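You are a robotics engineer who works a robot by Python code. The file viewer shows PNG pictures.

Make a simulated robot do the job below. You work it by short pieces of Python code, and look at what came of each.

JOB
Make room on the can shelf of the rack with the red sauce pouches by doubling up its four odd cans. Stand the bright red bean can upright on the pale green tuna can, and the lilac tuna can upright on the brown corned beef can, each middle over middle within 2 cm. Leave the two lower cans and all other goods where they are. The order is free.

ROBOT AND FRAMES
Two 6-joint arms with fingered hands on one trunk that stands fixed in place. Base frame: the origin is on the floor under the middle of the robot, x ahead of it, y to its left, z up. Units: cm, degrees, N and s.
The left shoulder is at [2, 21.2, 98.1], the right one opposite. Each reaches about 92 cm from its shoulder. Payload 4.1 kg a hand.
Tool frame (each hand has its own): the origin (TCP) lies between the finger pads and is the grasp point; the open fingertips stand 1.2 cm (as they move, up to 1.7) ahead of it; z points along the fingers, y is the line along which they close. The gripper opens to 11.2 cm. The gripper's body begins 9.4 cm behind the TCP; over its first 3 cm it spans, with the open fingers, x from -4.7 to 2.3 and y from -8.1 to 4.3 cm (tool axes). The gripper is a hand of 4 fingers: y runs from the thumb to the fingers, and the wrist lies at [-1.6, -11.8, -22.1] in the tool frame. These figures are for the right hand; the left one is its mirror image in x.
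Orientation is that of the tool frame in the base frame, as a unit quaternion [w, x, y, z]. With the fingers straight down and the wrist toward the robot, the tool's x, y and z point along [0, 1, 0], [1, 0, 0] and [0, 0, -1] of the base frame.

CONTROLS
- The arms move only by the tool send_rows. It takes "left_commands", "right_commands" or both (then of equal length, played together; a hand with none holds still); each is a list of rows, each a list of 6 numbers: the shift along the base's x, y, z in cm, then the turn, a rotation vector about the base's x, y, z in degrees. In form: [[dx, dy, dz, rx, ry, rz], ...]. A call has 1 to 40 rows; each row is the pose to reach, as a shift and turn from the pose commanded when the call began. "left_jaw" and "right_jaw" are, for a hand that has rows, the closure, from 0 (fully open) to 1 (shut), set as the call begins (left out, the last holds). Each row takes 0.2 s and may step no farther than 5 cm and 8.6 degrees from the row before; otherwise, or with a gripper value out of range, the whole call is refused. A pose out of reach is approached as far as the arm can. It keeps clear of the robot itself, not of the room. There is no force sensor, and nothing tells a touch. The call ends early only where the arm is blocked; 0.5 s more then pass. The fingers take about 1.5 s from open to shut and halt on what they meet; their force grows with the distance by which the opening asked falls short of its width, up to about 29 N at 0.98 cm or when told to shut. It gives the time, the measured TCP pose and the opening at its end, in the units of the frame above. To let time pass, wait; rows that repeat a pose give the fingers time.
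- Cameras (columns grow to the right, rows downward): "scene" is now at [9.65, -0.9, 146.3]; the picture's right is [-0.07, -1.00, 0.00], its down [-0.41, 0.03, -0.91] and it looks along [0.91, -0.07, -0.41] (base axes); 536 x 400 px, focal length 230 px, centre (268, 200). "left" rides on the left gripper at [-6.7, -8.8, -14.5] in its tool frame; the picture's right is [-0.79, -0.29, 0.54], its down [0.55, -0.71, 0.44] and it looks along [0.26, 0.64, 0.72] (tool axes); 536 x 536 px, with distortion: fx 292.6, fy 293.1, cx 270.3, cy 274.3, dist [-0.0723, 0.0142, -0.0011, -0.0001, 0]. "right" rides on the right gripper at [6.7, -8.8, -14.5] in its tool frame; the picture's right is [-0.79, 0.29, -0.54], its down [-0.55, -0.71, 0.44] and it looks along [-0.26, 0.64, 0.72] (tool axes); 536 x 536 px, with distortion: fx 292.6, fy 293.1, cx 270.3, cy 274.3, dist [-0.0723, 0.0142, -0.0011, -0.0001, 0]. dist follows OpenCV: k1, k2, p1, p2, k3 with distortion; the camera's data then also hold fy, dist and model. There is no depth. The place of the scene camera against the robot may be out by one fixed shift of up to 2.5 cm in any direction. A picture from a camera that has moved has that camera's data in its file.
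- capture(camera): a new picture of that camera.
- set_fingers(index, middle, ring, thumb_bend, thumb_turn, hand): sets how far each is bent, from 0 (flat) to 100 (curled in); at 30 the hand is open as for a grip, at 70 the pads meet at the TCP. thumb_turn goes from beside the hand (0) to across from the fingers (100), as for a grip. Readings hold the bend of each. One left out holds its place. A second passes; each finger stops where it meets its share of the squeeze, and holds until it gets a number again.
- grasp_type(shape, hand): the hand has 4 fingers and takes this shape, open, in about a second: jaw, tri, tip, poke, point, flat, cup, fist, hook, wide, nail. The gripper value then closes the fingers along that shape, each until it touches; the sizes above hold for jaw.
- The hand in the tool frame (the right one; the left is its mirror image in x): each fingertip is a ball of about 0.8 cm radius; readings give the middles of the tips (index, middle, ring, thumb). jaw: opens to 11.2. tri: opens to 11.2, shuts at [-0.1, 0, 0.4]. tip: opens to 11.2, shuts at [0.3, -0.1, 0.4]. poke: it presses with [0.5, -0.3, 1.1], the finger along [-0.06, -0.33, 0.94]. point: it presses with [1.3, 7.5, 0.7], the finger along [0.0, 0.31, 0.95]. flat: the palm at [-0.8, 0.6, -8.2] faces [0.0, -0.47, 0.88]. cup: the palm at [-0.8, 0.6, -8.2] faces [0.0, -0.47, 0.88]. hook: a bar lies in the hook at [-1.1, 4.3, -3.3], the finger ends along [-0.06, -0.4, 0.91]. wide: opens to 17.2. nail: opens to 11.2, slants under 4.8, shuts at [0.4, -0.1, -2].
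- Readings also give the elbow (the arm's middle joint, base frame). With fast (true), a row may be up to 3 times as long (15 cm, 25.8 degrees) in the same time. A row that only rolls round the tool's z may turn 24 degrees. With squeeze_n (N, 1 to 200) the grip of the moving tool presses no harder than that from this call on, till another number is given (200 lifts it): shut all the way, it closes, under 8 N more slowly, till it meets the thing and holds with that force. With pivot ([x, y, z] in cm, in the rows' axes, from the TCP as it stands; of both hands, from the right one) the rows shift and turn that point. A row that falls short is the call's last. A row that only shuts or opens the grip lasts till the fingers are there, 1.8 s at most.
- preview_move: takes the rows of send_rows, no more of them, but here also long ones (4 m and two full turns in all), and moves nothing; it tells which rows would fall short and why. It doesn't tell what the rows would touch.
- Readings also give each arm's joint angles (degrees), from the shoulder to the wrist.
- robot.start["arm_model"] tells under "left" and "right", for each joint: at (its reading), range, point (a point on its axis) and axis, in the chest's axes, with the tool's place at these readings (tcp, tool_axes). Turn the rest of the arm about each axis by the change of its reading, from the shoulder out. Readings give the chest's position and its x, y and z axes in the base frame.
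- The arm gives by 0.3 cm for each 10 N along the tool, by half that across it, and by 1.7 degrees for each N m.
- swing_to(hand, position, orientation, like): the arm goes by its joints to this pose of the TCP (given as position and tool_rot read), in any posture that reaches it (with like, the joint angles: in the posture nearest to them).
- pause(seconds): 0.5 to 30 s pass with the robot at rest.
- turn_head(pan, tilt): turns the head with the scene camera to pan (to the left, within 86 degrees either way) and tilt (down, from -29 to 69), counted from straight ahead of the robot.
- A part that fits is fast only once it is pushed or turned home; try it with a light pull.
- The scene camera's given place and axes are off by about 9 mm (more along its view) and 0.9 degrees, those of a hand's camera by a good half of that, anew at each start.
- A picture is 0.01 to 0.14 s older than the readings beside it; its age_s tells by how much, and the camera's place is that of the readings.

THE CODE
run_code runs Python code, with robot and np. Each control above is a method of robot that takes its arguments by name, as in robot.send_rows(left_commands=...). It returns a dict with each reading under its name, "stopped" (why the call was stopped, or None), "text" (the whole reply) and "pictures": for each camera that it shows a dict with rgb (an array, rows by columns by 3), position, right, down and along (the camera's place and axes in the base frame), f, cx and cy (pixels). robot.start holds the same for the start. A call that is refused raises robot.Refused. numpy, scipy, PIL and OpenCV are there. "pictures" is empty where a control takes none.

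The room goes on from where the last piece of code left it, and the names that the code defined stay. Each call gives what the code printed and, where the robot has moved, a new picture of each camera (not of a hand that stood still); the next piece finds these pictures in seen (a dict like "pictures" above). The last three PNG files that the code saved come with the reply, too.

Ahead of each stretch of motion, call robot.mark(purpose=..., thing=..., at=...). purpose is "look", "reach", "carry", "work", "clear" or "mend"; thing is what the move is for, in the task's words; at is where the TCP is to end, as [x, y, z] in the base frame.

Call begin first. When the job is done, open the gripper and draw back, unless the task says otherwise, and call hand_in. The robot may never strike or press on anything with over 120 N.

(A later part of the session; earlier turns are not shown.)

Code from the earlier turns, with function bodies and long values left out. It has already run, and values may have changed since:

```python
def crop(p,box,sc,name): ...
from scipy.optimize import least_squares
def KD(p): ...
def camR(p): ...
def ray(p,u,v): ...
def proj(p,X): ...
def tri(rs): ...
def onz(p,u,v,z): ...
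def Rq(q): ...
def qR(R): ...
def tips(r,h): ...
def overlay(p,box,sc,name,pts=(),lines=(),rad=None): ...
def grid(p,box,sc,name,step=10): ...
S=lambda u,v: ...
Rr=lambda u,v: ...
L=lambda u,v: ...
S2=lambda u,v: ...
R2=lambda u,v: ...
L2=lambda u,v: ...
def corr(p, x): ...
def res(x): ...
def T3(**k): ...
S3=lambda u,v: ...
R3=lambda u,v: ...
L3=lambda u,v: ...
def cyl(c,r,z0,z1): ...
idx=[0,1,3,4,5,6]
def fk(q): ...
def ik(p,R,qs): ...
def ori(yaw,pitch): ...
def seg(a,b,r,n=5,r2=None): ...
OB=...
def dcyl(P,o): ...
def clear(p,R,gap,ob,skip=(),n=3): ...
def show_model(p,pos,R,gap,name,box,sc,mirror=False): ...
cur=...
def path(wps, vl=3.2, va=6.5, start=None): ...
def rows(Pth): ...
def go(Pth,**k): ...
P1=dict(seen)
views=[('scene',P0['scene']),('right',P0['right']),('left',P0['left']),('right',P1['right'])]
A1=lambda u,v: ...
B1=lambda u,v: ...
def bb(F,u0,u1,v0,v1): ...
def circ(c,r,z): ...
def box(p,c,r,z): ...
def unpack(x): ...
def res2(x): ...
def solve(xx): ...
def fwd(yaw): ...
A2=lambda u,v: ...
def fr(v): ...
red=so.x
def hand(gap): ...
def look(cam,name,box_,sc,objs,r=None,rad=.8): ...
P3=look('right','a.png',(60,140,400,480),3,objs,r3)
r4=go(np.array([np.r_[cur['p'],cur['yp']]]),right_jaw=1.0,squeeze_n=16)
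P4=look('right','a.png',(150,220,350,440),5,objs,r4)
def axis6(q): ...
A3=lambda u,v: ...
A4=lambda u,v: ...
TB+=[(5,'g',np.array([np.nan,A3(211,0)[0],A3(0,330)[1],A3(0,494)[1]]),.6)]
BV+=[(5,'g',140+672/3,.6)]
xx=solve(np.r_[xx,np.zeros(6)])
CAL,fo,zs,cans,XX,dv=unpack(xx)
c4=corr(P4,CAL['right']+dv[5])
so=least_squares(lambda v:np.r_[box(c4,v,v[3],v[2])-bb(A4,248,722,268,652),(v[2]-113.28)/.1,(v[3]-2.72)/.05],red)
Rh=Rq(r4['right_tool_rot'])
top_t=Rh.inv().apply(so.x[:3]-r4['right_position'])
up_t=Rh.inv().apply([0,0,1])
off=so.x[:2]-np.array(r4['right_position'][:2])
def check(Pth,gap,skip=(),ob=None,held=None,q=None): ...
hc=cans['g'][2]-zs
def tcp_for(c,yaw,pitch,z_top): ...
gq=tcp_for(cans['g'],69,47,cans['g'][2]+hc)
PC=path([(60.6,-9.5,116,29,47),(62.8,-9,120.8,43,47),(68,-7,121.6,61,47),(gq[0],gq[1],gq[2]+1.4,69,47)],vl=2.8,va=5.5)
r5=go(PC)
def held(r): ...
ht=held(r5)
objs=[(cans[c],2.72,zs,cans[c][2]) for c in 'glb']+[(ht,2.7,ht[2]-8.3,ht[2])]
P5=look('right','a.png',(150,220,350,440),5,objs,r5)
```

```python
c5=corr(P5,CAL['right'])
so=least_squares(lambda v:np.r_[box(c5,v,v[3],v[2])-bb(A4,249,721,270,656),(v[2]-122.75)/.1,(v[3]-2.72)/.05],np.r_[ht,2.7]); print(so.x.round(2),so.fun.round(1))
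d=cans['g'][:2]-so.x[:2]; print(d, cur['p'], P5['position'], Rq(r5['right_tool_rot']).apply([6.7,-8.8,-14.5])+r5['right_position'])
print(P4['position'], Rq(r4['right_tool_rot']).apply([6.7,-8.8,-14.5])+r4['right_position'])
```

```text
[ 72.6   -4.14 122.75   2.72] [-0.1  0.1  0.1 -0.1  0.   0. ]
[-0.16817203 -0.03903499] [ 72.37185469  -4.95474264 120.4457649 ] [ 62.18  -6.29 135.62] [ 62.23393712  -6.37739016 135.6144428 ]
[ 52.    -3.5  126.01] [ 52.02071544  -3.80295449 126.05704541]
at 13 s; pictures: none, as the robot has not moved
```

```python
tp=cur['p']+[d[0],d[1],-1.45]
robot.mark(purpose='carry',thing='bright red bean can',at=tp.round(1).tolist())
r6=go(path([(*tp,69,47)],vl=.6))
ht=np.r_[cans['g'][:2],cans['g'][2]+8.26]
objs=[(cans[c],2.72,zs,cans[c][2]) for c in 'glb']+[(ht,2.7,ht[2]-8.26,ht[2])]
P6=look('right','a.png',(150,220,350,460),5,objs)
P6s=robot.capture(camera='scene')['pictures']['scene']; grid(P6s,(225,155,295,240),12,'b.png')
P6l=robot.capture(camera='left')['pictures']['left']; grid(P6l,(210,135,310,235),10,'c.png')
```

```text
stopped None t 14.1 pos [72.1, -4.89, 119.53] err [-0.1   0.1   0.53] rot err [ 0.29 -0.53 -0.03] gap 4.52 [-24.2, 42.5, 0.0, 44.2, -19.4, 46.3, 58.2]
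[[0.88, 3.06, 0.41], [-1.1, 2.84, 0.38], [-2.8, -2.34, -6.31], [0.09, -3.25, 0.28]] [54.0, 56.0, 100.0, 55.0, 100.0]
at 14 s; pictures: scene, right, a.png, b.png, c.png
```

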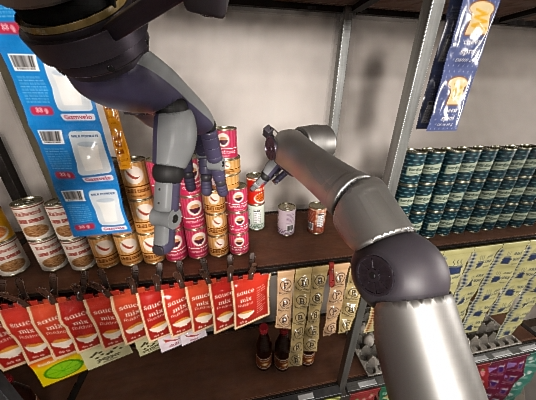

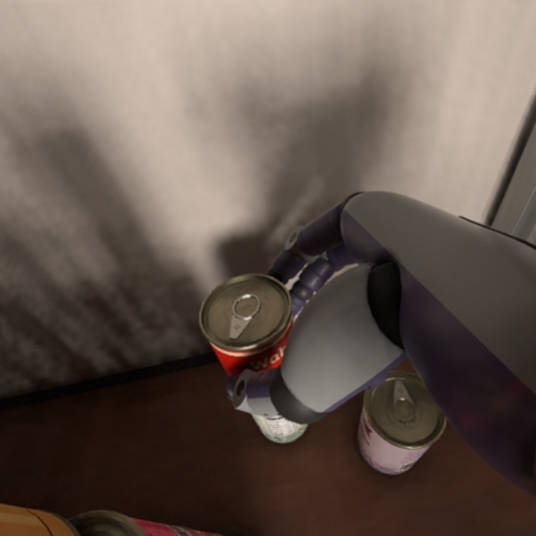

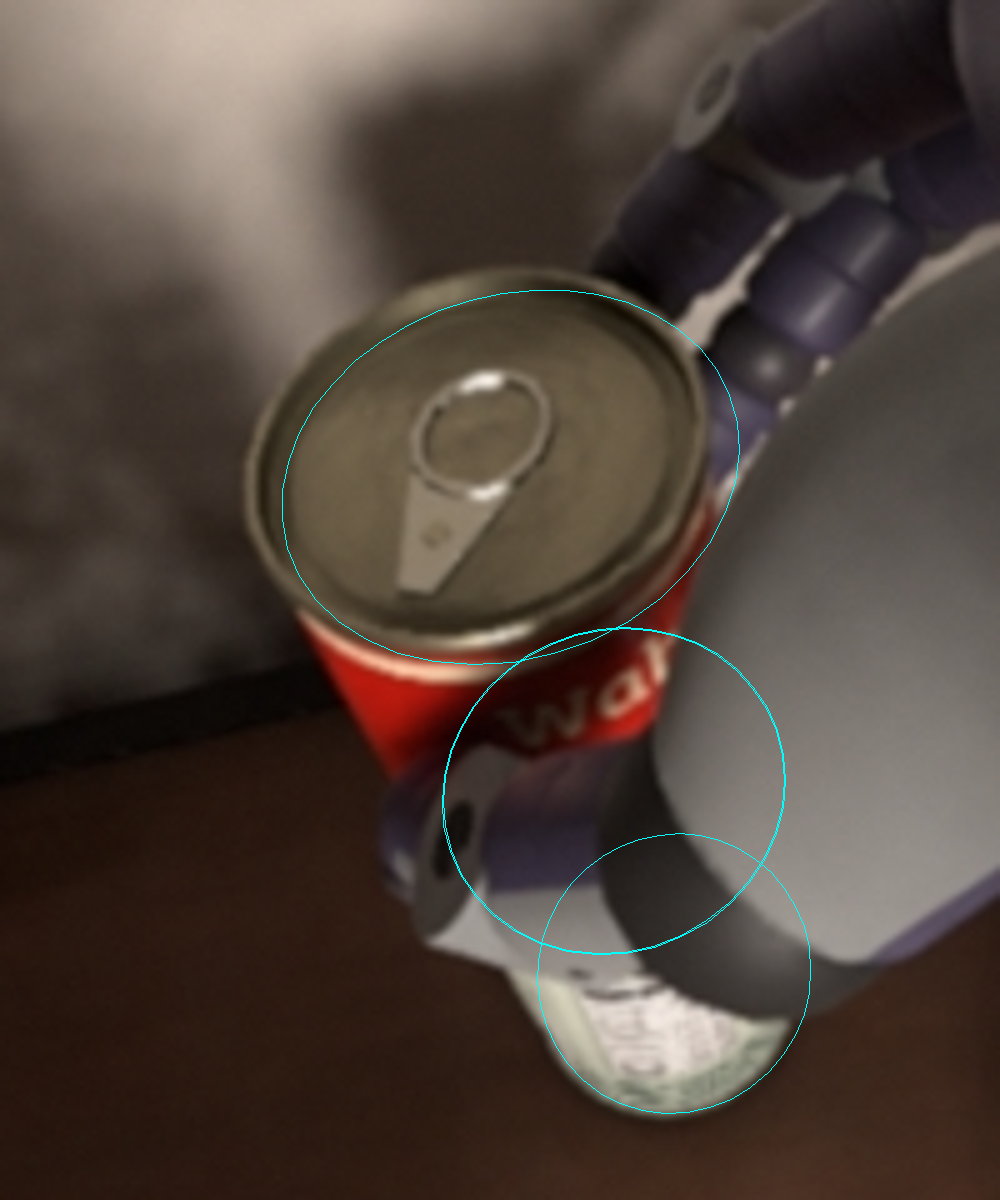

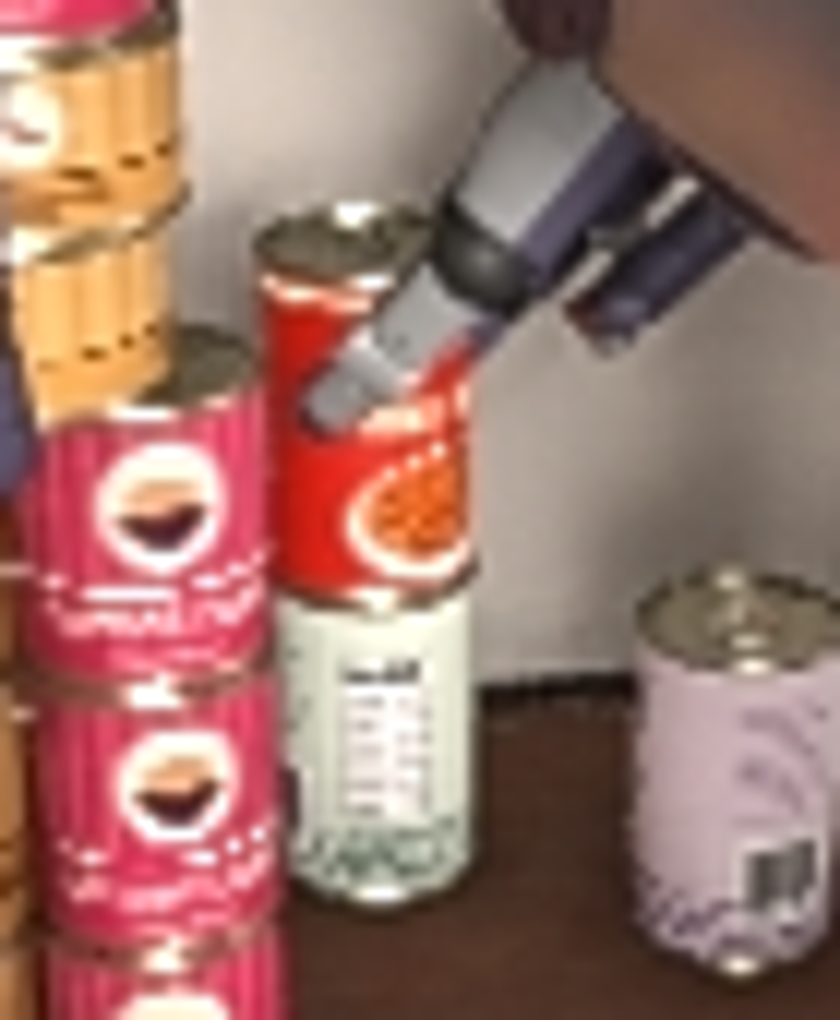

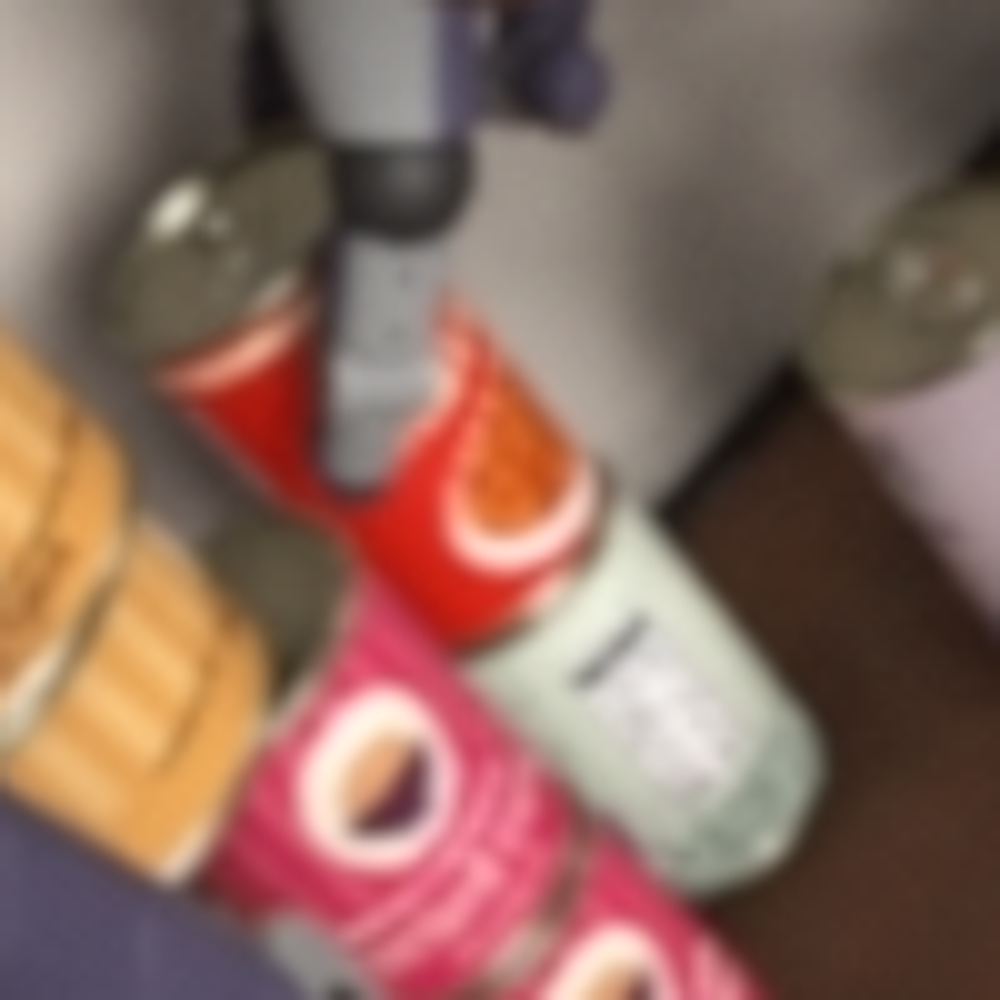

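```python
OB['r']=(cans['g'][:2].copy(),2.75,113.2,122.0)
def armclear(q,ob=OB):
    J=fk(q)[2]; a6=axis6(q)
    Sp=np.array(seg(J[5]-a6*1.5,J[5]+a6*8.5,4.4)+seg(J[5]+a6*7,J[4],4.0,n=8,r2=5)+seg(J[4],J[3],5.5))
    return min((round(float((dcyl(Sp[:,:3],ob[k])-Sp[:,3]).min()),1),k) for k in ob)
for nm,c,z,sk,pl,yl in [('pick l',cans['l'],110.9,'l',(55,60,65,70,75),(70,80,90)),('lift l',cans['l'],121.5,'l',(60,65,70),(50,60,70,80)),('place l',cans['b'],121,'lb',(60,65,70),(30,40,50))]:
    print(nm)
    for pitch in pl:
        for yaw in yl:
            p=np.r_[c[:2]-.3*fwd(yaw),z];R=ori(yaw,pitch);q,e=ik(p,R,[-25,35,0,70,-30,50,60])
            print(' ',pitch,yaw,q[idx].round(0),round(e,1),clear(p,R,8.0,OB,sk,3),armclear(q))
```

```text
pick l
  55 70 [-16.  31.  74. -24.  32.  55.] 0.0 [(-1.0, 'ring', 'b'), (1.2, 'fing', 'b'), (1.5, 'palm', 'b')] (3.0, 'post')
  55 80 [-14.  35.  62.  -5.  41.  30.] 0.0 [(-0.6, 'ring', 'b'), (0.6, 'wrist', 'post'), (1.5, 'palm', 'b')] (0.2, 'post')
  55 90 [-11.  40.  47.   6.  53.  14.] 0.0 [(-1.4, 'wrist', 'post'), (0.2, 'ring', 'b'), (1.5, 'palm', 'b')] (-1.4, 'post')
  60 70 [-18.  33.  71. -28.  38.  56.] 0.0 [(-0.5, 'ring', 'b'), (1.7, 'fing', 'b'), (2.2, 'palm', 'b')] (4.4, 'post')
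  60 80 [-15.  36.  60. -12.  44.  33.] 0.0 [(-0.2, 'ring', 'b'), (2.1, 'wrist', 'post'), (2.2, 'palm', 'b')] (1.8, 'post')
  60 90 [-13.  41.  47.   0.  55.  16.] 0.0 [(0.1, 'wrist', 'post'), (0.5, 'ring', 'b'), (2.2, 'palm', 'b')] (-0.0, 'post')
  65 70 [-19.  35.  67. -32.  43.  56.] 0.0 [(-0.0, 'ring', 'b'), (2.2, 'fing', 'b'), (2.8, 'palm', 'b')] (6.0, 'post')
  65 80 [-17.  37.  58. -18.  47.  36.] 0.0 [(0.3, 'ring', 'b'), (2.8, 'palm', 'b'), (3.0, 'fing', 'b')] (3.4, 'post')
  65 90 [-15.  41.  46.  -6.  56.  18.] 0.0 [(0.9, 'ring', 'b'), (1.7, 'wrist', 'post'), (2.8, 'palm', 'b')] (1.5, 'post')
  70 70 [-21.  37.  63. -35.  49.  56.] 0.0 [(0.5, 'ring', 'b'), (2.7, 'fing', 'b'), (3.4, 'palm', 'b')] (7.6, 'post')
  70 80 [-19.  38.  56. -23.  51.  37.] 0.0 [(0.7, 'ring', 'b'), (3.4, 'palm', 'b'), (3.5, 'fing', 'b')] (5.1, 'post')
  70 90 [-17.  42.  45. -12.  57.  20.] 0.0 [(1.3, 'ring', 'b'), (3.4, 'palm', 'b'), (3.4, 'wrist', 'post')] (3.2, 'post')
  75 70 [-22.  39.  59. -37.  54.  55.] 0.0 [(0.7, 'ring', 'b'), (3.1, 'fing', 'b'), (3.9, 'palm', 'b')] (5.9, 'tall')
  75 80 [-20.  40.  54. -28.  55.  38.] 0.0 [(1.0, 'ring', 'b'), (3.9, 'fing', 'b'), (3.9, 'palm', 'b')] (6.9, 'post')
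  75 90 [-18.  43.  44. -17.  59.  21.] 0.0 [(1.5, 'ring', 'b'), (4.1, 'palm', 'b'), (4.2, 'fing', 'shelf')] (4.9, 'post')
lift l
  60 50 [-27.  38.  48. -43.  63.  77.] 0.0 [(5.8, 'cam', 'tall'), (5.8, 'thumb', 'r'), (7.2, 'fing', 'b')] (6.9, 'tall')
  60 60 [-24.  38.  43. -32.  62.  62.] 0.0 [(6.6, 'thumb', 'r'), (7.0, 'fing', 'r'), (7.3, 'cam', 'tall')] (7.4, 'post')
  60 70 [-22.  43.  29. -21.  68.  44.] 0.0 [(4.8, 'wrist', 'post'), (6.2, 'fing', 'r'), (6.5, 'fing', 'wall')] (4.4, 'post')
  60 80 [-19.  48.  15. -11.  76.  31.] 0.9 [(2.1, 'wrist', 'post'), (5.3, 'fing', 'r'), (6.0, 'fing', 'wall')] (1.8, 'post')
  65 50 [-28.  46.  31. -42.  75.  69.] 0.0 [(4.7, 'cam', 'tall'), (5.9, 'thumb', 'r'), (7.2, 'fing', 'b')] (4.5, 'tall')
  65 60 [-26.  49.  20. -33.  77.  53.] 0.0 [(6.1, 'cam', 'tall'), (6.7, 'thumb', 'r'), (7.0, 'fing', 'r')] (6.2, 'tall')
  65 70 [-23.  48.  18. -25.  76.  42.] 0.6 [(6.2, 'fing', 'r'), (6.3, 'wrist', 'post'), (6.4, 'fing', 'wall')] (5.9, 'post')
  65 80 [-21.  48.  17. -16.  76.  30.] 1.5 [(3.8, 'wrist', 'post'), (5.3, 'fing', 'r'), (5.9, 'fing', 'wall')] (3.5, 'post')
  70 50 [-29.  50.  22. -43.  81.  64.] 1.0 [(3.8, 'cam', 'tall'), (5.9, 'thumb', 'r'), (7.2, 'fing', 'b')] (3.3, 'tall')
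  70 60 [-27.  49.  20. -36.  78.  53.] 1.0 [(4.9, 'cam', 'tall'), (6.7, 'thumb', 'r'), (6.9, 'fing', 'wall')] (5.1, 'tall')
  70 70 [-25.  48.  19. -29.  77.  41.] 1.3 [(6.2, 'fing', 'r'), (6.3, 'cam', 'tall'), (6.3, 'fing', 'wall')] (7.1, 'tall')
  70 80 [-23.  48.  18. -21.  77.  30.] 2.0 [(5.4, 'fing', 'r'), (5.5, 'wrist', 'post'), (5.8, 'fing', 'wall')] (5.1, 'post')
place l
  60 30 [-22.  36.  52. -53.  68.  95.] 0.0 [(5.2, 'palm', 'post'), (5.7, 'wrist', 'post'), (6.8, 'ring', 'post')] (7.3, 'post')
  60 40 [-20.  34.  53. -47.  62.  83.] 0.0 [(3.7, 'wrist', 'post'), (4.6, 'palm', 'post'), (7.6, 'ring', 'post')] (4.4, 'post')
  60 50 [-18.  34.  49. -37.  60.  67.] 0.0 [(1.3, 'wrist', 'post'), (3.4, 'palm', 'post'), (7.0, 'thumb', 'post')] (1.4, 'post')
  65 30 [-23.  44.  34. -51.  79.  84.] 0.0 [(5.9, 'palm', 'post'), (6.5, 'wrist', 'post'), (7.3, 'ring', 'post')] (6.9, 'tall')
  65 40 [-21.  40.  39. -46.  72.  75.] 0.0 [(4.6, 'wrist', 'post'), (5.4, 'palm', 'post'), (8.1, 'ring', 'post')] (5.1, 'post')
  65 50 [-19.  39.  37. -38.  69.  62.] 0.0 [(2.4, 'wrist', 'post'), (4.4, 'palm', 'post'), (7.8, 'thumb', 'post')] (2.3, 'post')
  70 30 [-23.  49.  23. -52.  85.  77.] 1.1 [(6.6, 'palm', 'post'), (7.4, 'wrist', 'post'), (7.8, 'ring', 'post')] (5.6, 'tall')
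  70 40 [-22.  48.  22. -46.  82.  66.] 0.6 [(5.7, 'wrist', 'post'), (6.3, 'palm', 'post'), (8.6, 'ring', 'post')] (6.1, 'post')
  70 50 [-20.  47.  21. -39.  79.  55.] 0.5 [(3.6, 'wrist', 'post'), (5.4, 'palm', 'post'), (8.4, 'fing', 'wall')] (3.5, 'post')
at 14 s; pictures: none, as the robot has not moved
```

```python
# post as its four corners plus core
OB['post']=((55.2,-33.4),1.6,0,200)
OB['postF']=((53.7,-32.7),.7,0,200); OB['postR']=((56.8,-32.4),.7,0,200)
overlay(corr(P1['right'],CAL['right']),(330,0,536,230),4,'a.png',lines=[np.array([[a,b,z] for z in np.linspace(105,128,10)]) for a,b in [(53.1,-32.1),(57.3,-31.7),(53.4,-35.1)]])
p0=cur['p'].copy(); f69=fwd(69)
lp=np.r_[cans['l'][:2]-.3*fwd(83),111.5]
PD=path([(p0[0],p0[1],p0[2]+.45,69,47)],vl=1)[-1:]
PE=path([(*(p0[:2]-3.2*f69),121.2,69,49),(69.2,-12,119.8,75,58),(lp[0],lp[1]-.6,116.3,82,64.5)],start=PD[-1],vl=2.4,va=5)
q=check(PE,8.0)
PF=path([(*lp,83,65)],start=PE[-1],vl=1.6); q=check(PF,8.0,q=q,skip='l')
bq=np.r_[cans['b'][:2]-.4*fwd(40),111.5+8.65+1.1]
PG=path([(lp[0]-.4,lp[1],115.5,78,65),(67.2,-14.2,120.3,58,65),(67.6,-18,121.6,46,65),(*bq,40,65)],start=PF[-1],vl=2.5,va=5.5); q=check(PG,5.0,q=q,skip='l',held=6.7)
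```

```text
[ 72.   -5.6 120.   69.   47.2] [-24.  43.  42. -18.  49.  57.] 0.0 [(1.2, 'fing', 'r'), (1.2, 'thumb', 'r')] arm (5.5, 'tall') 
[ 71.5  -6.9 120.9  69.   48. ] [-23.  42.  39. -18.  52.  55.] 0.0 [(1.5, 'fing', 'r'), (1.7, 'thumb', 'r')] arm (6.5, 'tall') 
[ 70.7  -8.7 121.1  69.3  50. ] [-23.  41.  39. -18.  54.  53.] 0.0 [(2.3, 'fing', 'r'), (2.9, 'thumb', 'r')] arm (7.0, 'post') 
[ 69.8 -10.5 120.6  71.8  54. ] [-22.  41.  37. -17.  59.  47.] 0.0 [(3.3, 'fing', 'r'), (4.7, 'thumb', 'r')] arm (5.5, 'post') 
[ 69.2 -12.  119.8  75.1  58.1] [-20.  42.  33. -15.  64.  40.] 0.0 [(4.3, 'fing', 'r'), (4.7, 'wrist', 'post')] arm (4.3, 'post') 
[ 68.9 -13.2 118.4  78.2  61.3] [-19.  43.  32. -14.  65.  34.] 0.0 [(3.8, 'wrist', 'post'), (3.8, 'wrist', 'postR')] arm (3.4, 'post') 
[ 68.8 -13.9 117.1  80.7  63.5] [-18.  42.  34. -13.  65.  31.] 0.0 [(2.8, 'fing', 'l'), (3.1, 'thumb', 'l')] arm (2.8, 'post') 
[ 68.7 -14.2 116.3  82.   64.5] [-18.  42.  35. -13.  64.  29.] 0.0 [(2.4, 'fing', 'l'), (2.4, 'thumb', 'l')] arm (2.5, 'postR') 
[ 68.7 -14.1 115.9  82.1  64.5] [-18.  42.  38. -13.  63.  29.] 0.0 [(2.8, 'ring', 'b'), (2.9, 'wrist', 'postR')] arm (2.5, 'postR') 
[ 68.7 -14.  115.1  82.3  64.6] [-17.  41.  41. -13.  60.  29.] 0.0 [(2.2, 'ring', 'b'), (3.0, 'wrist', 'postR')] arm (2.6, 'postR') 
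[ 68.7 -13.9 113.9  82.5  64.8] [-17.  40.  46. -13.  57.  29.] 0.0 [(1.5, 'ring', 'b'), (3.2, 'wrist', 'post')] arm (2.7, 'postR') 
[ 68.7 -13.7 112.7  82.7  64.9] [-17.  39.  50. -14.  54.  30.] 0.0 [(1.1, 'ring', 'b'), (3.3, 'wrist', 'post')] arm (2.9, 'postR') 
[ 68.7 -13.6 111.9  82.9  65. ] [-17.  38.  52. -14.  52.  30.] 0.0 [(0.8, 'ring', 'b'), (3.4, 'wrist', 'post')] arm (3.0, 'postR') 
[ 68.7 -13.6 111.5  83.   65. ] [-17.  38.  53. -14.  51.  30.] 0.0 [(0.7, 'ring', 'b'), (3.4, 'palm', 'b')] arm (3.0, 'postR') 
[ 68.7 -13.6 112.4  82.2  65. ] [-17.  38.  52. -15.  52.  31.] 0.0 [(1.0, 'ring', 'b'), (3.6, 'wrist', 'postR')] arm (3.2, 'postR') (4.2, 'b')
[ 68.5 -13.6 114.2  80.2  65. ] [-18.  38.  49. -17.  55.  34.] 0.0 [(1.8, 'ring', 'b'), (4.1, 'wrist', 'post')] arm (3.7, 'post') (4.2, 'b')
[ 68.3 -13.6 116.1  76.7  65. ] [-20.  38.  47. -20.  57.  39.] 0.0 [(3.2, 'ring', 'b'), (4.6, 'fing', 'b')] arm (4.6, 'post') (4.2, 'b')
[ 67.9 -13.6 117.5  72.   65. ] [-21.  37.  48. -25.  58.  46.] 0.0 [(4.5, 'ring', 'b'), (4.9, 'fing', 'b')] arm (5.8, 'post') (4.1, 'b')
[ 67.5 -13.8 118.8  66.6  65. ] [-23.  36.  49. -30.  60.  54.] 0.0 [(5.4, 'fing', 'b'), (5.7, 'ring', 'b')] arm (7.2, 'post') (4.0, 'b')
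[ 67.2 -14.  119.8  61.   65. ] [-25.  36.  50. -35.  62.  62.] 0.0 [(5.8, 'fing', 'b'), (6.6, 'cam', 'tall')] arm (8.4, 'tall') (3.7, 'b')
[ 67.2 -14.5 120.6  55.7  65. ] [-26.  37.  48. -39.  65.  68.] 0.0 [(6.2, 'fing', 'b'), (6.3, 'cam', 'tall')] arm (7.8, 'tall') (3.3, 'b')
[ 67.4 -16.1 121.3  50.2  65. ] [-26.  37.  46. -42.  68.  72.] 0.0 [(6.3, 'fing', 'b'), (7.2, 'cam', 'tall')] arm (7.7, 'tall') (1.6, 'b')
[ 67.6 -18.2 121.6  45.7  65. ] [-25.  38.  44. -44.  70.  74.] 0.0 [(6.5, 'fing', 'b'), (7.9, 'palm', 'postR')] arm (8.0, 'tall') (1.7, 'b')
[ 68.  -20.3 121.6  42.5  65. ] [-23.  39.  41. -45.  72.  75.] 0.0 [(6.4, 'palm', 'postR'), (6.5, 'fing', 'b')] arm (7.5, 'post') (1.7, 'b')
[ 68.4 -22.  121.4  40.7  65. ] [-22.  40.  39. -45.  72.  75.] 0.0 [(5.3, 'palm', 'postR'), (5.3, 'wrist', 'postR')] arm (6.2, 'post') (1.5, 'b')
[ 68.6 -22.9 121.2  40.   65. ] [-21.  40.  38. -45.  73.  74.] 0.0 [(4.6, 'wrist', 'postR'), (4.8, 'palm', 'postR')] arm (5.5, 'post') (1.4, 'b')
at 14 s; pictures: a.png
```

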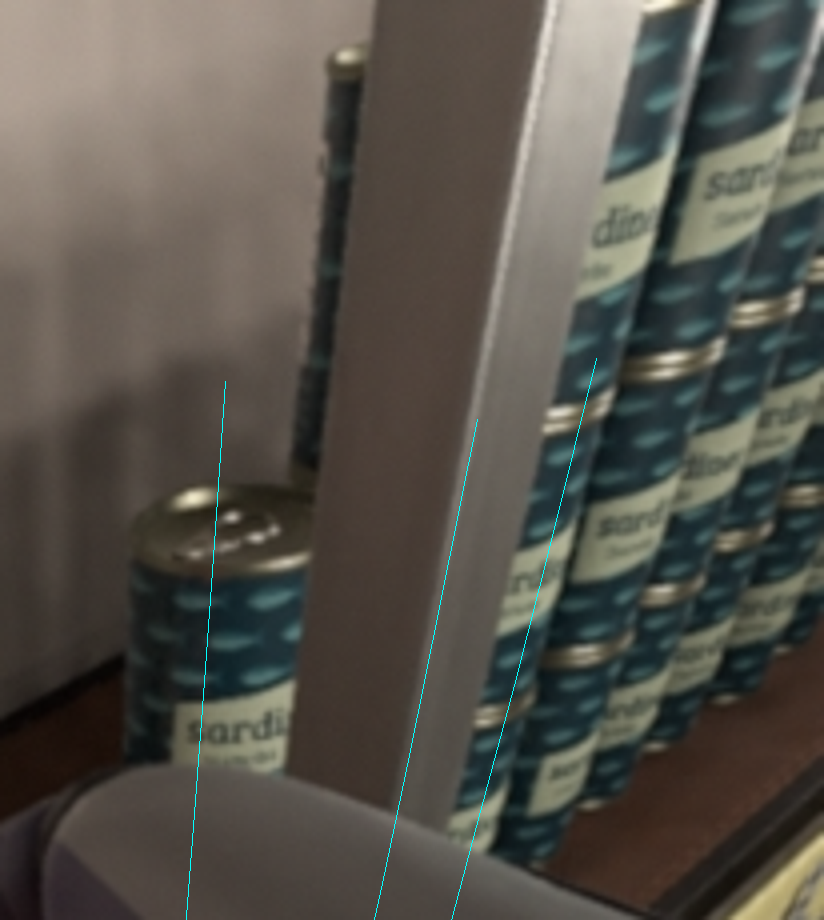

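```python
robot.mark(purpose='clear',thing='bright red bean can',at=PD[-1][:3].round(1).tolist())
PD=np.array([[p0[0],p0[1],p0[2]+.4,69,47]]*3)
r7=go(PD,right_jaw=0.28)
assert r7['right_finger_gap']>7.5 and r7['stopped'] is None
robot.mark(purpose='reach',thing='lilac tuna can',at=lp.round(1).tolist())
PE=path([(*(p0[:2]-3.2*f69),121.2,69,49),(69.2,-12,119.8,75,58),(lp[0],lp[1]-.3,116.3,82,64.5)],vl=2.4,va=5)
r8=go(PE)
objs=[(cans[c],2.72,zs,cans[c][2]) for c in 'glb']+[(ht,2.7,113.3,121.9)]
P8=look('right','a.png',(0,100,536,536),2,objs,r8)
P8s=look('scene','b.png',(210,130,340,260),8,objs)
P8l=look('left','c.png',(190,100,380,260),6,objs)
```

```text
stopped None t 15.2 pos [72.17, -4.86, 119.33] err [-0.03  0.13 -0.07] rot err [0.12 0.1  0.04] gap 7.03 [-24.2, 43.4, 0.0, 42.2, -18.9, 48.0, 57.6]
[[0.96, 4.29, 0.43], [-1.08, 4.28, 0.46], [-2.74, -2.4, -5.51], [0.0, -4.57, 0.29]] [45.0, 45.0, 98.0, 45.0, 99.0]
Traceback (most recent call last):
  File "code28", line 5, in <module>
    assert r7['right_finger_gap']>7.5 and r7['stopped'] is None
           ^^^^^^^^^^^^^^^^^^^^^^^^^^^^^^^^^^^^^^^^^^^^^^^^^^^^
AssertionError
at 15 s; pictures: scene, right
```

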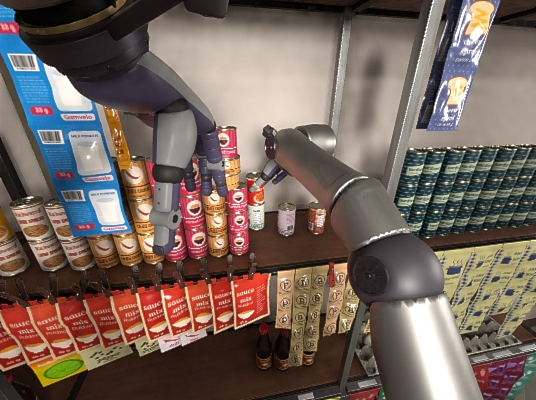

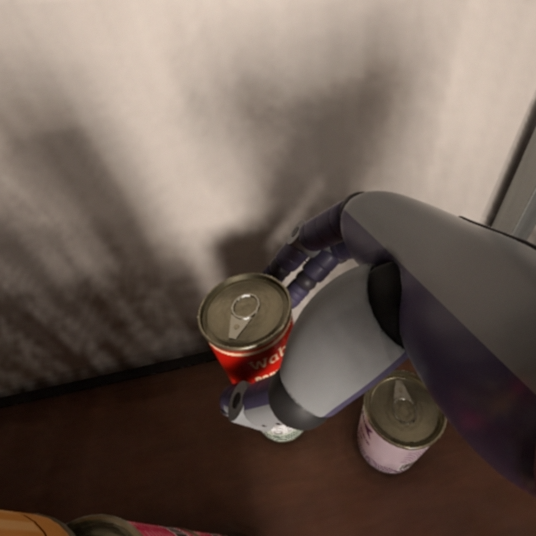

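```python
robot.mark(purpose='reach',thing='lilac tuna can',at=lp.round(1).tolist())
PE=path([(*(p0[:2]-3.2*f69),121.2,69,49),(69.2,-12,119.8,75,58),(lp[0],lp[1]-.3,116.3,82,64.5)],vl=2.4,va=5)
r8=go(PE)
objs=[(cans[c],2.72,zs,cans[c][2]) for c in 'glb']+[(ht,2.7,113.3,121.9)]
P8=look('right','a.png',(0,100,536,536),2,objs,r8)
P8s=look('scene','b.png',(210,130,340,260),8,objs)
P8l=look('left','c.png',(190,100,380,260),6,objs)
```

```text
stopped None t 17.3 pos [68.56, -13.54, 116.05] err [-0.19  0.33 -0.25] rot err [ 0.12 -0.11 -0.  ] gap 8.11 [-18.2, 41.9, 0.0, 37.0, -13.2, 63.1, 29.4]
[[0.96, 4.83, 0.5], [-1.07, 4.75, 0.4], [-2.71, -2.06, -4.56], [0.04, -4.87, 0.34]] [41.0, 41.0, 94.0, 41.0, 99.0]
at 17 s; pictures: scene, right, a.png, b.png, c.png
```

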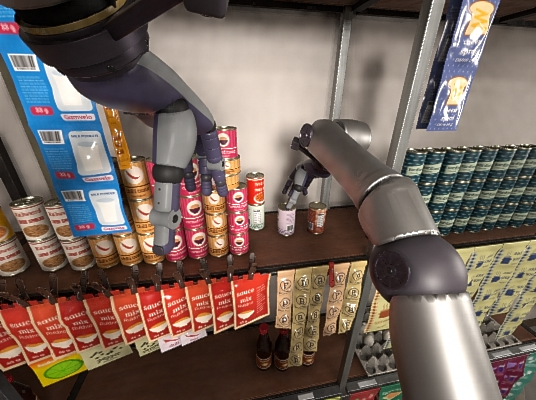

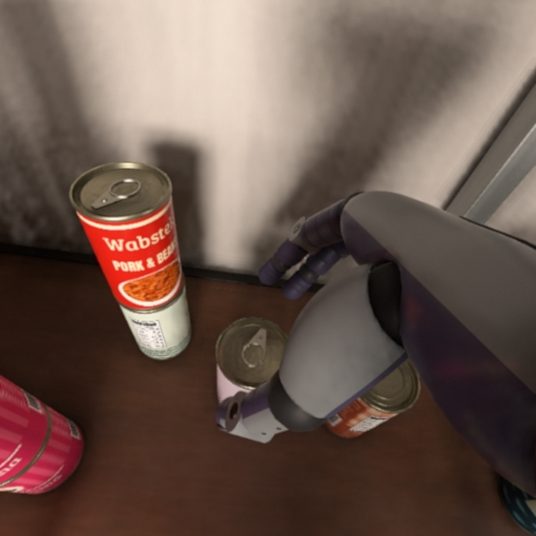

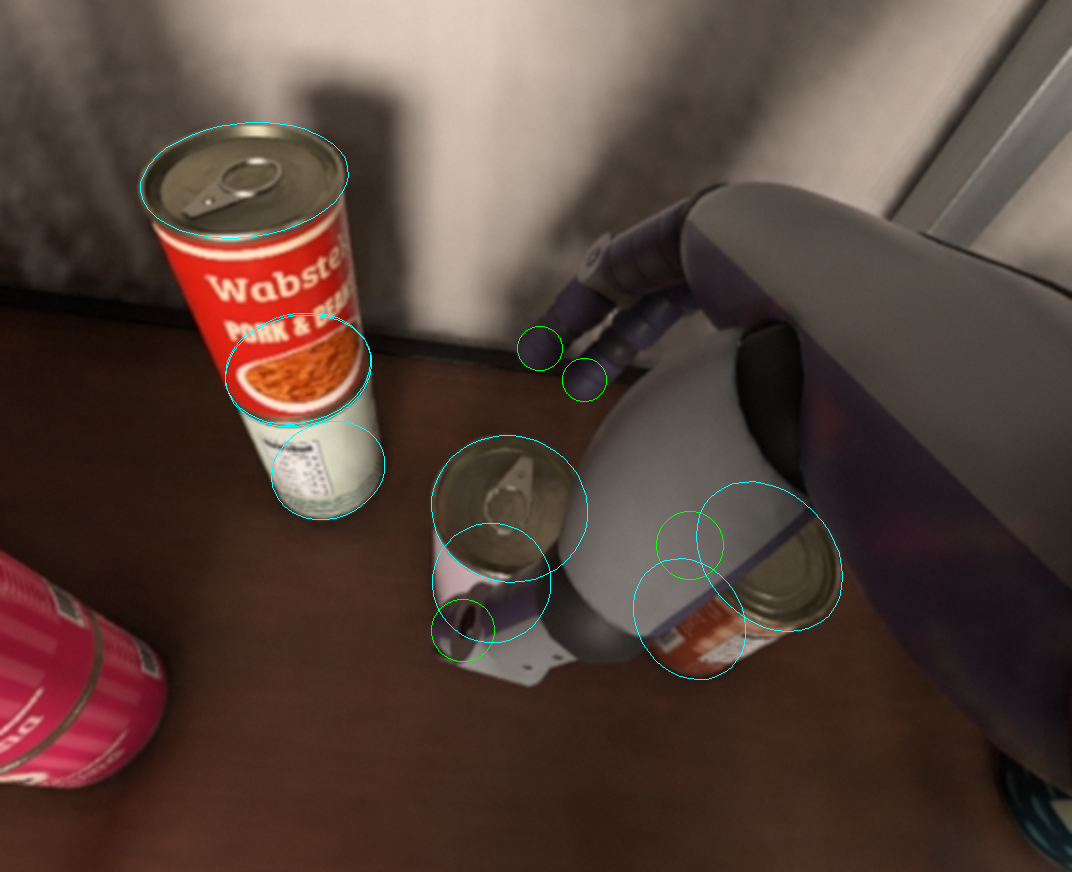

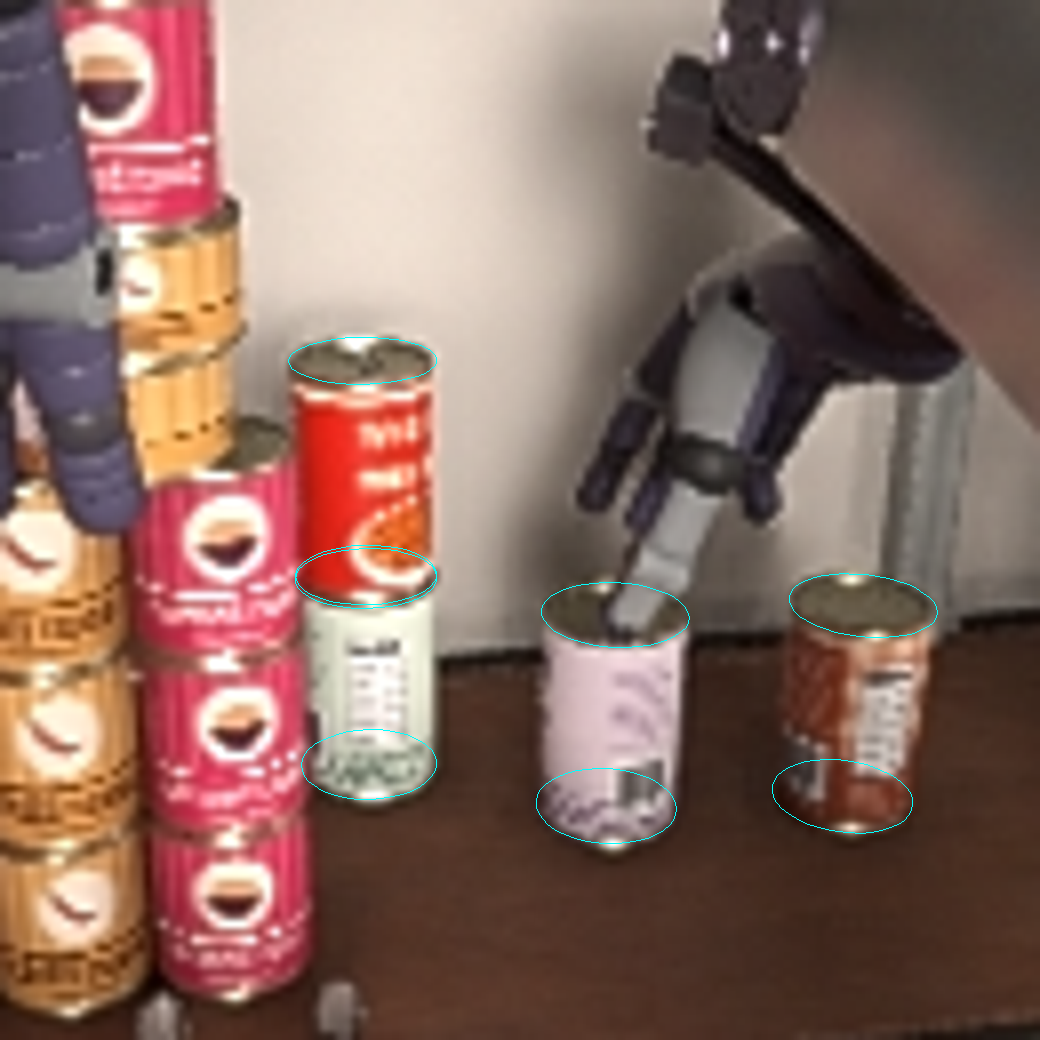

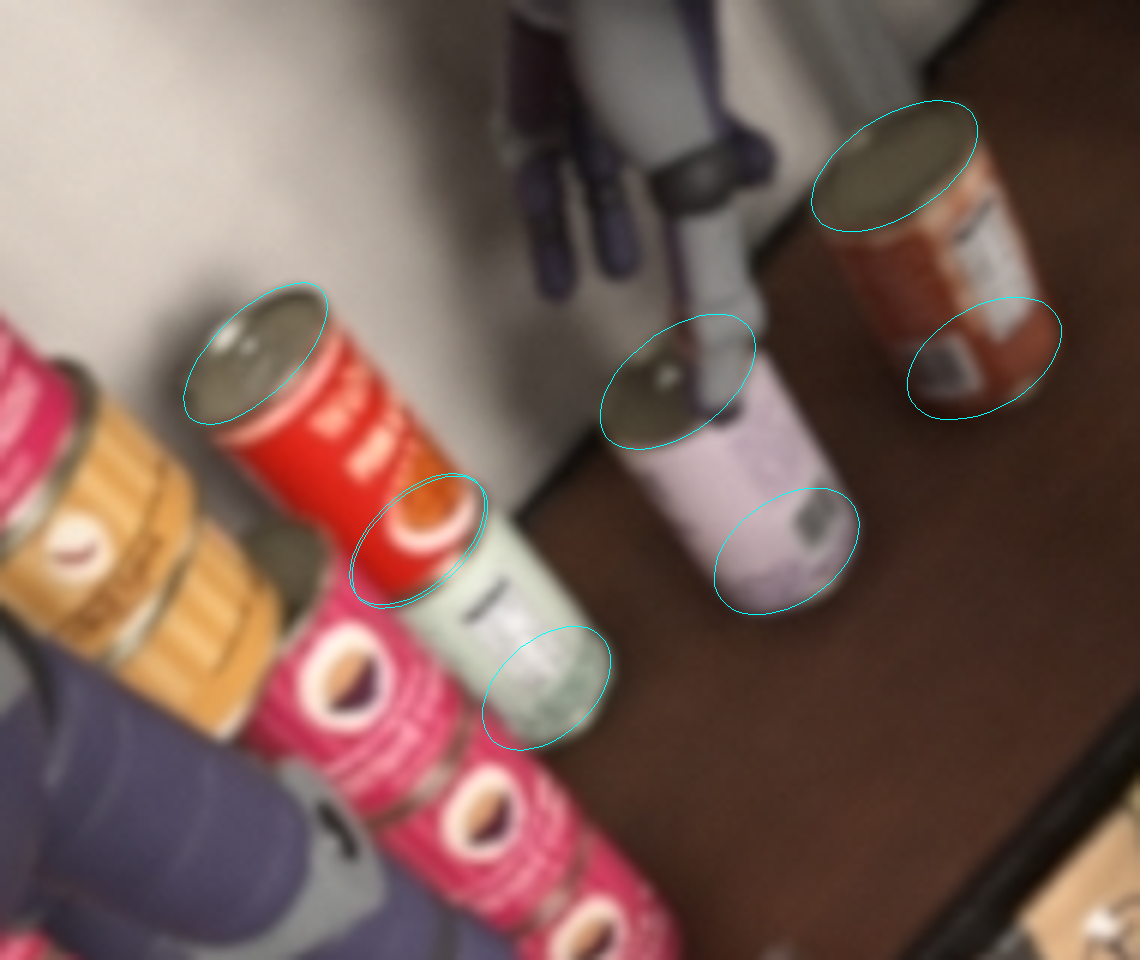

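```python
robot.mark(purpose='reach',thing='lilac tuna can',at=lp.round(1).tolist())
lp2=lp+[.1,-.1,0]
r9=go(path([(*lp2,83,65)],vl=1.6))
P9=look('right','a.png',(150,220,450,470),4,objs,r9)
P9s=look('scene','b.png',(240,150,340,250),10,objs)
```

```text
stopped None t 18.9 pos [68.69, -13.49, 111.35] err [-0.16  0.18 -0.15] rot err [ 0.03 -0.15  0.16] gap 8.11 [-16.4, 38.4, 0.0, 52.9, -13.4, 50.9, 29.5]
[[0.96, 4.83, 0.5], [-1.07, 4.75, 0.4], [-2.71, -2.06, -4.56], [0.04, -4.87, 0.34]] [41.0, 41.0, 94.0, 41.0, 99.0]
at 19 s; pictures: scene, right, a.png, b.png
```

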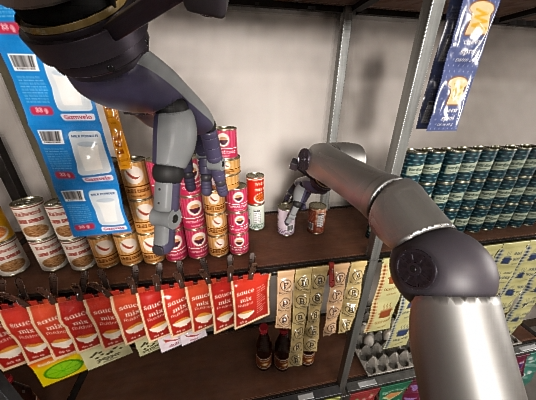

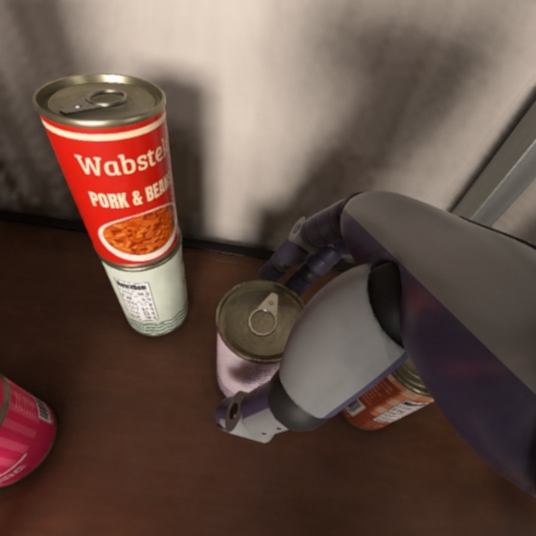

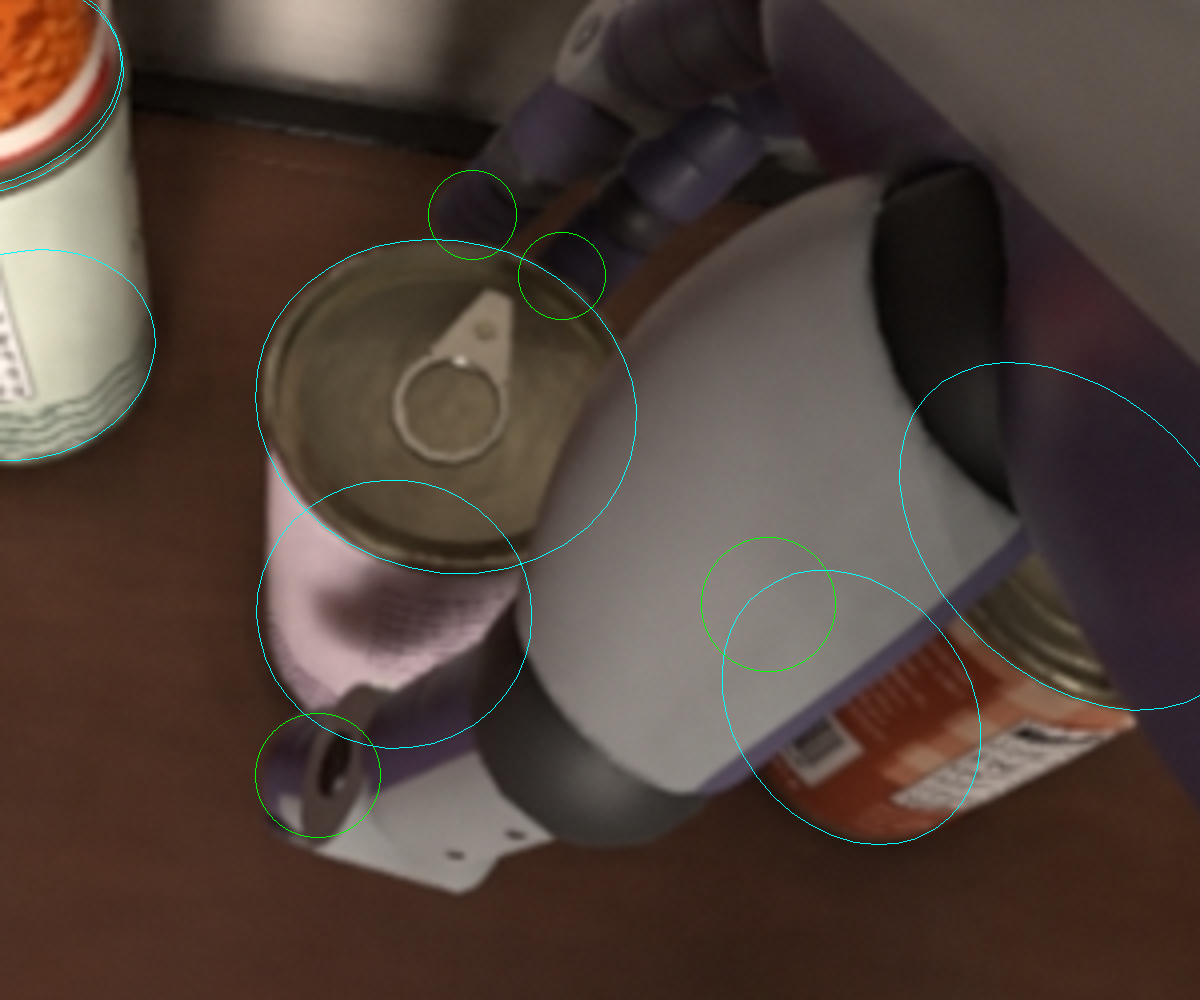

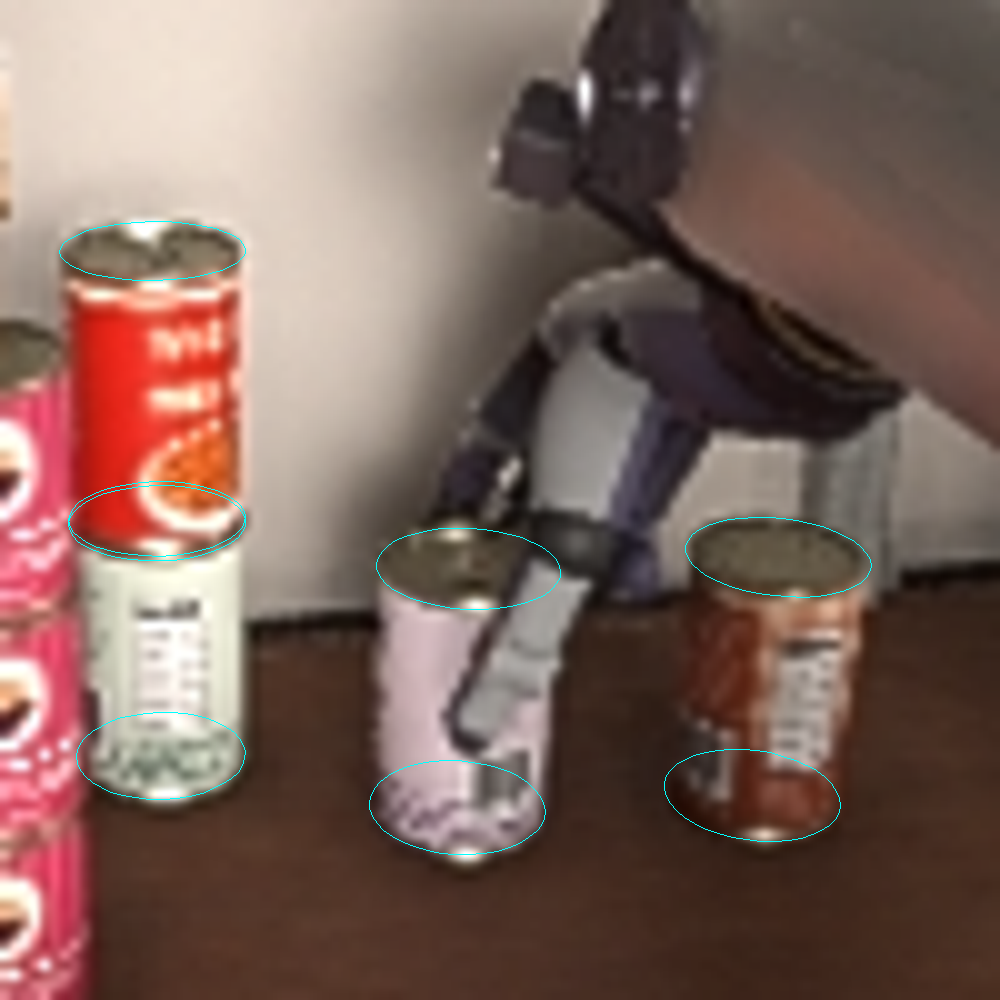

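```python
robot.mark(purpose='reach',thing='lilac tuna can',at=lp.round(1).tolist())
r10=go(np.array([np.r_[cur['p'],cur['yp']]]),right_jaw=1.0,squeeze_n=16)
P10=look('right','a.png',(180,250,340,420),6,objs,r10)
grid(P9,(180,250,340,420),6,'b.png')
```

```text
stopped None t 21.0 pos [68.7, -13.48, 111.37] err [-0.15  0.19 -0.13] rot err [ 0.11 -0.23  0.14] gap 4.29 [-16.5, 38.4, 0.0, 52.9, -13.5, 50.9, 29.6]
[[0.86, 2.86, 0.43], [-1.06, 2.81, 0.36], [-2.73, -2.39, -5.37], [0.04, -3.38, 0.3]] [55.0, 56.0, 98.0, 54.0, 100.0]
at 21 s; pictures: scene, right, a.png, b.png
```

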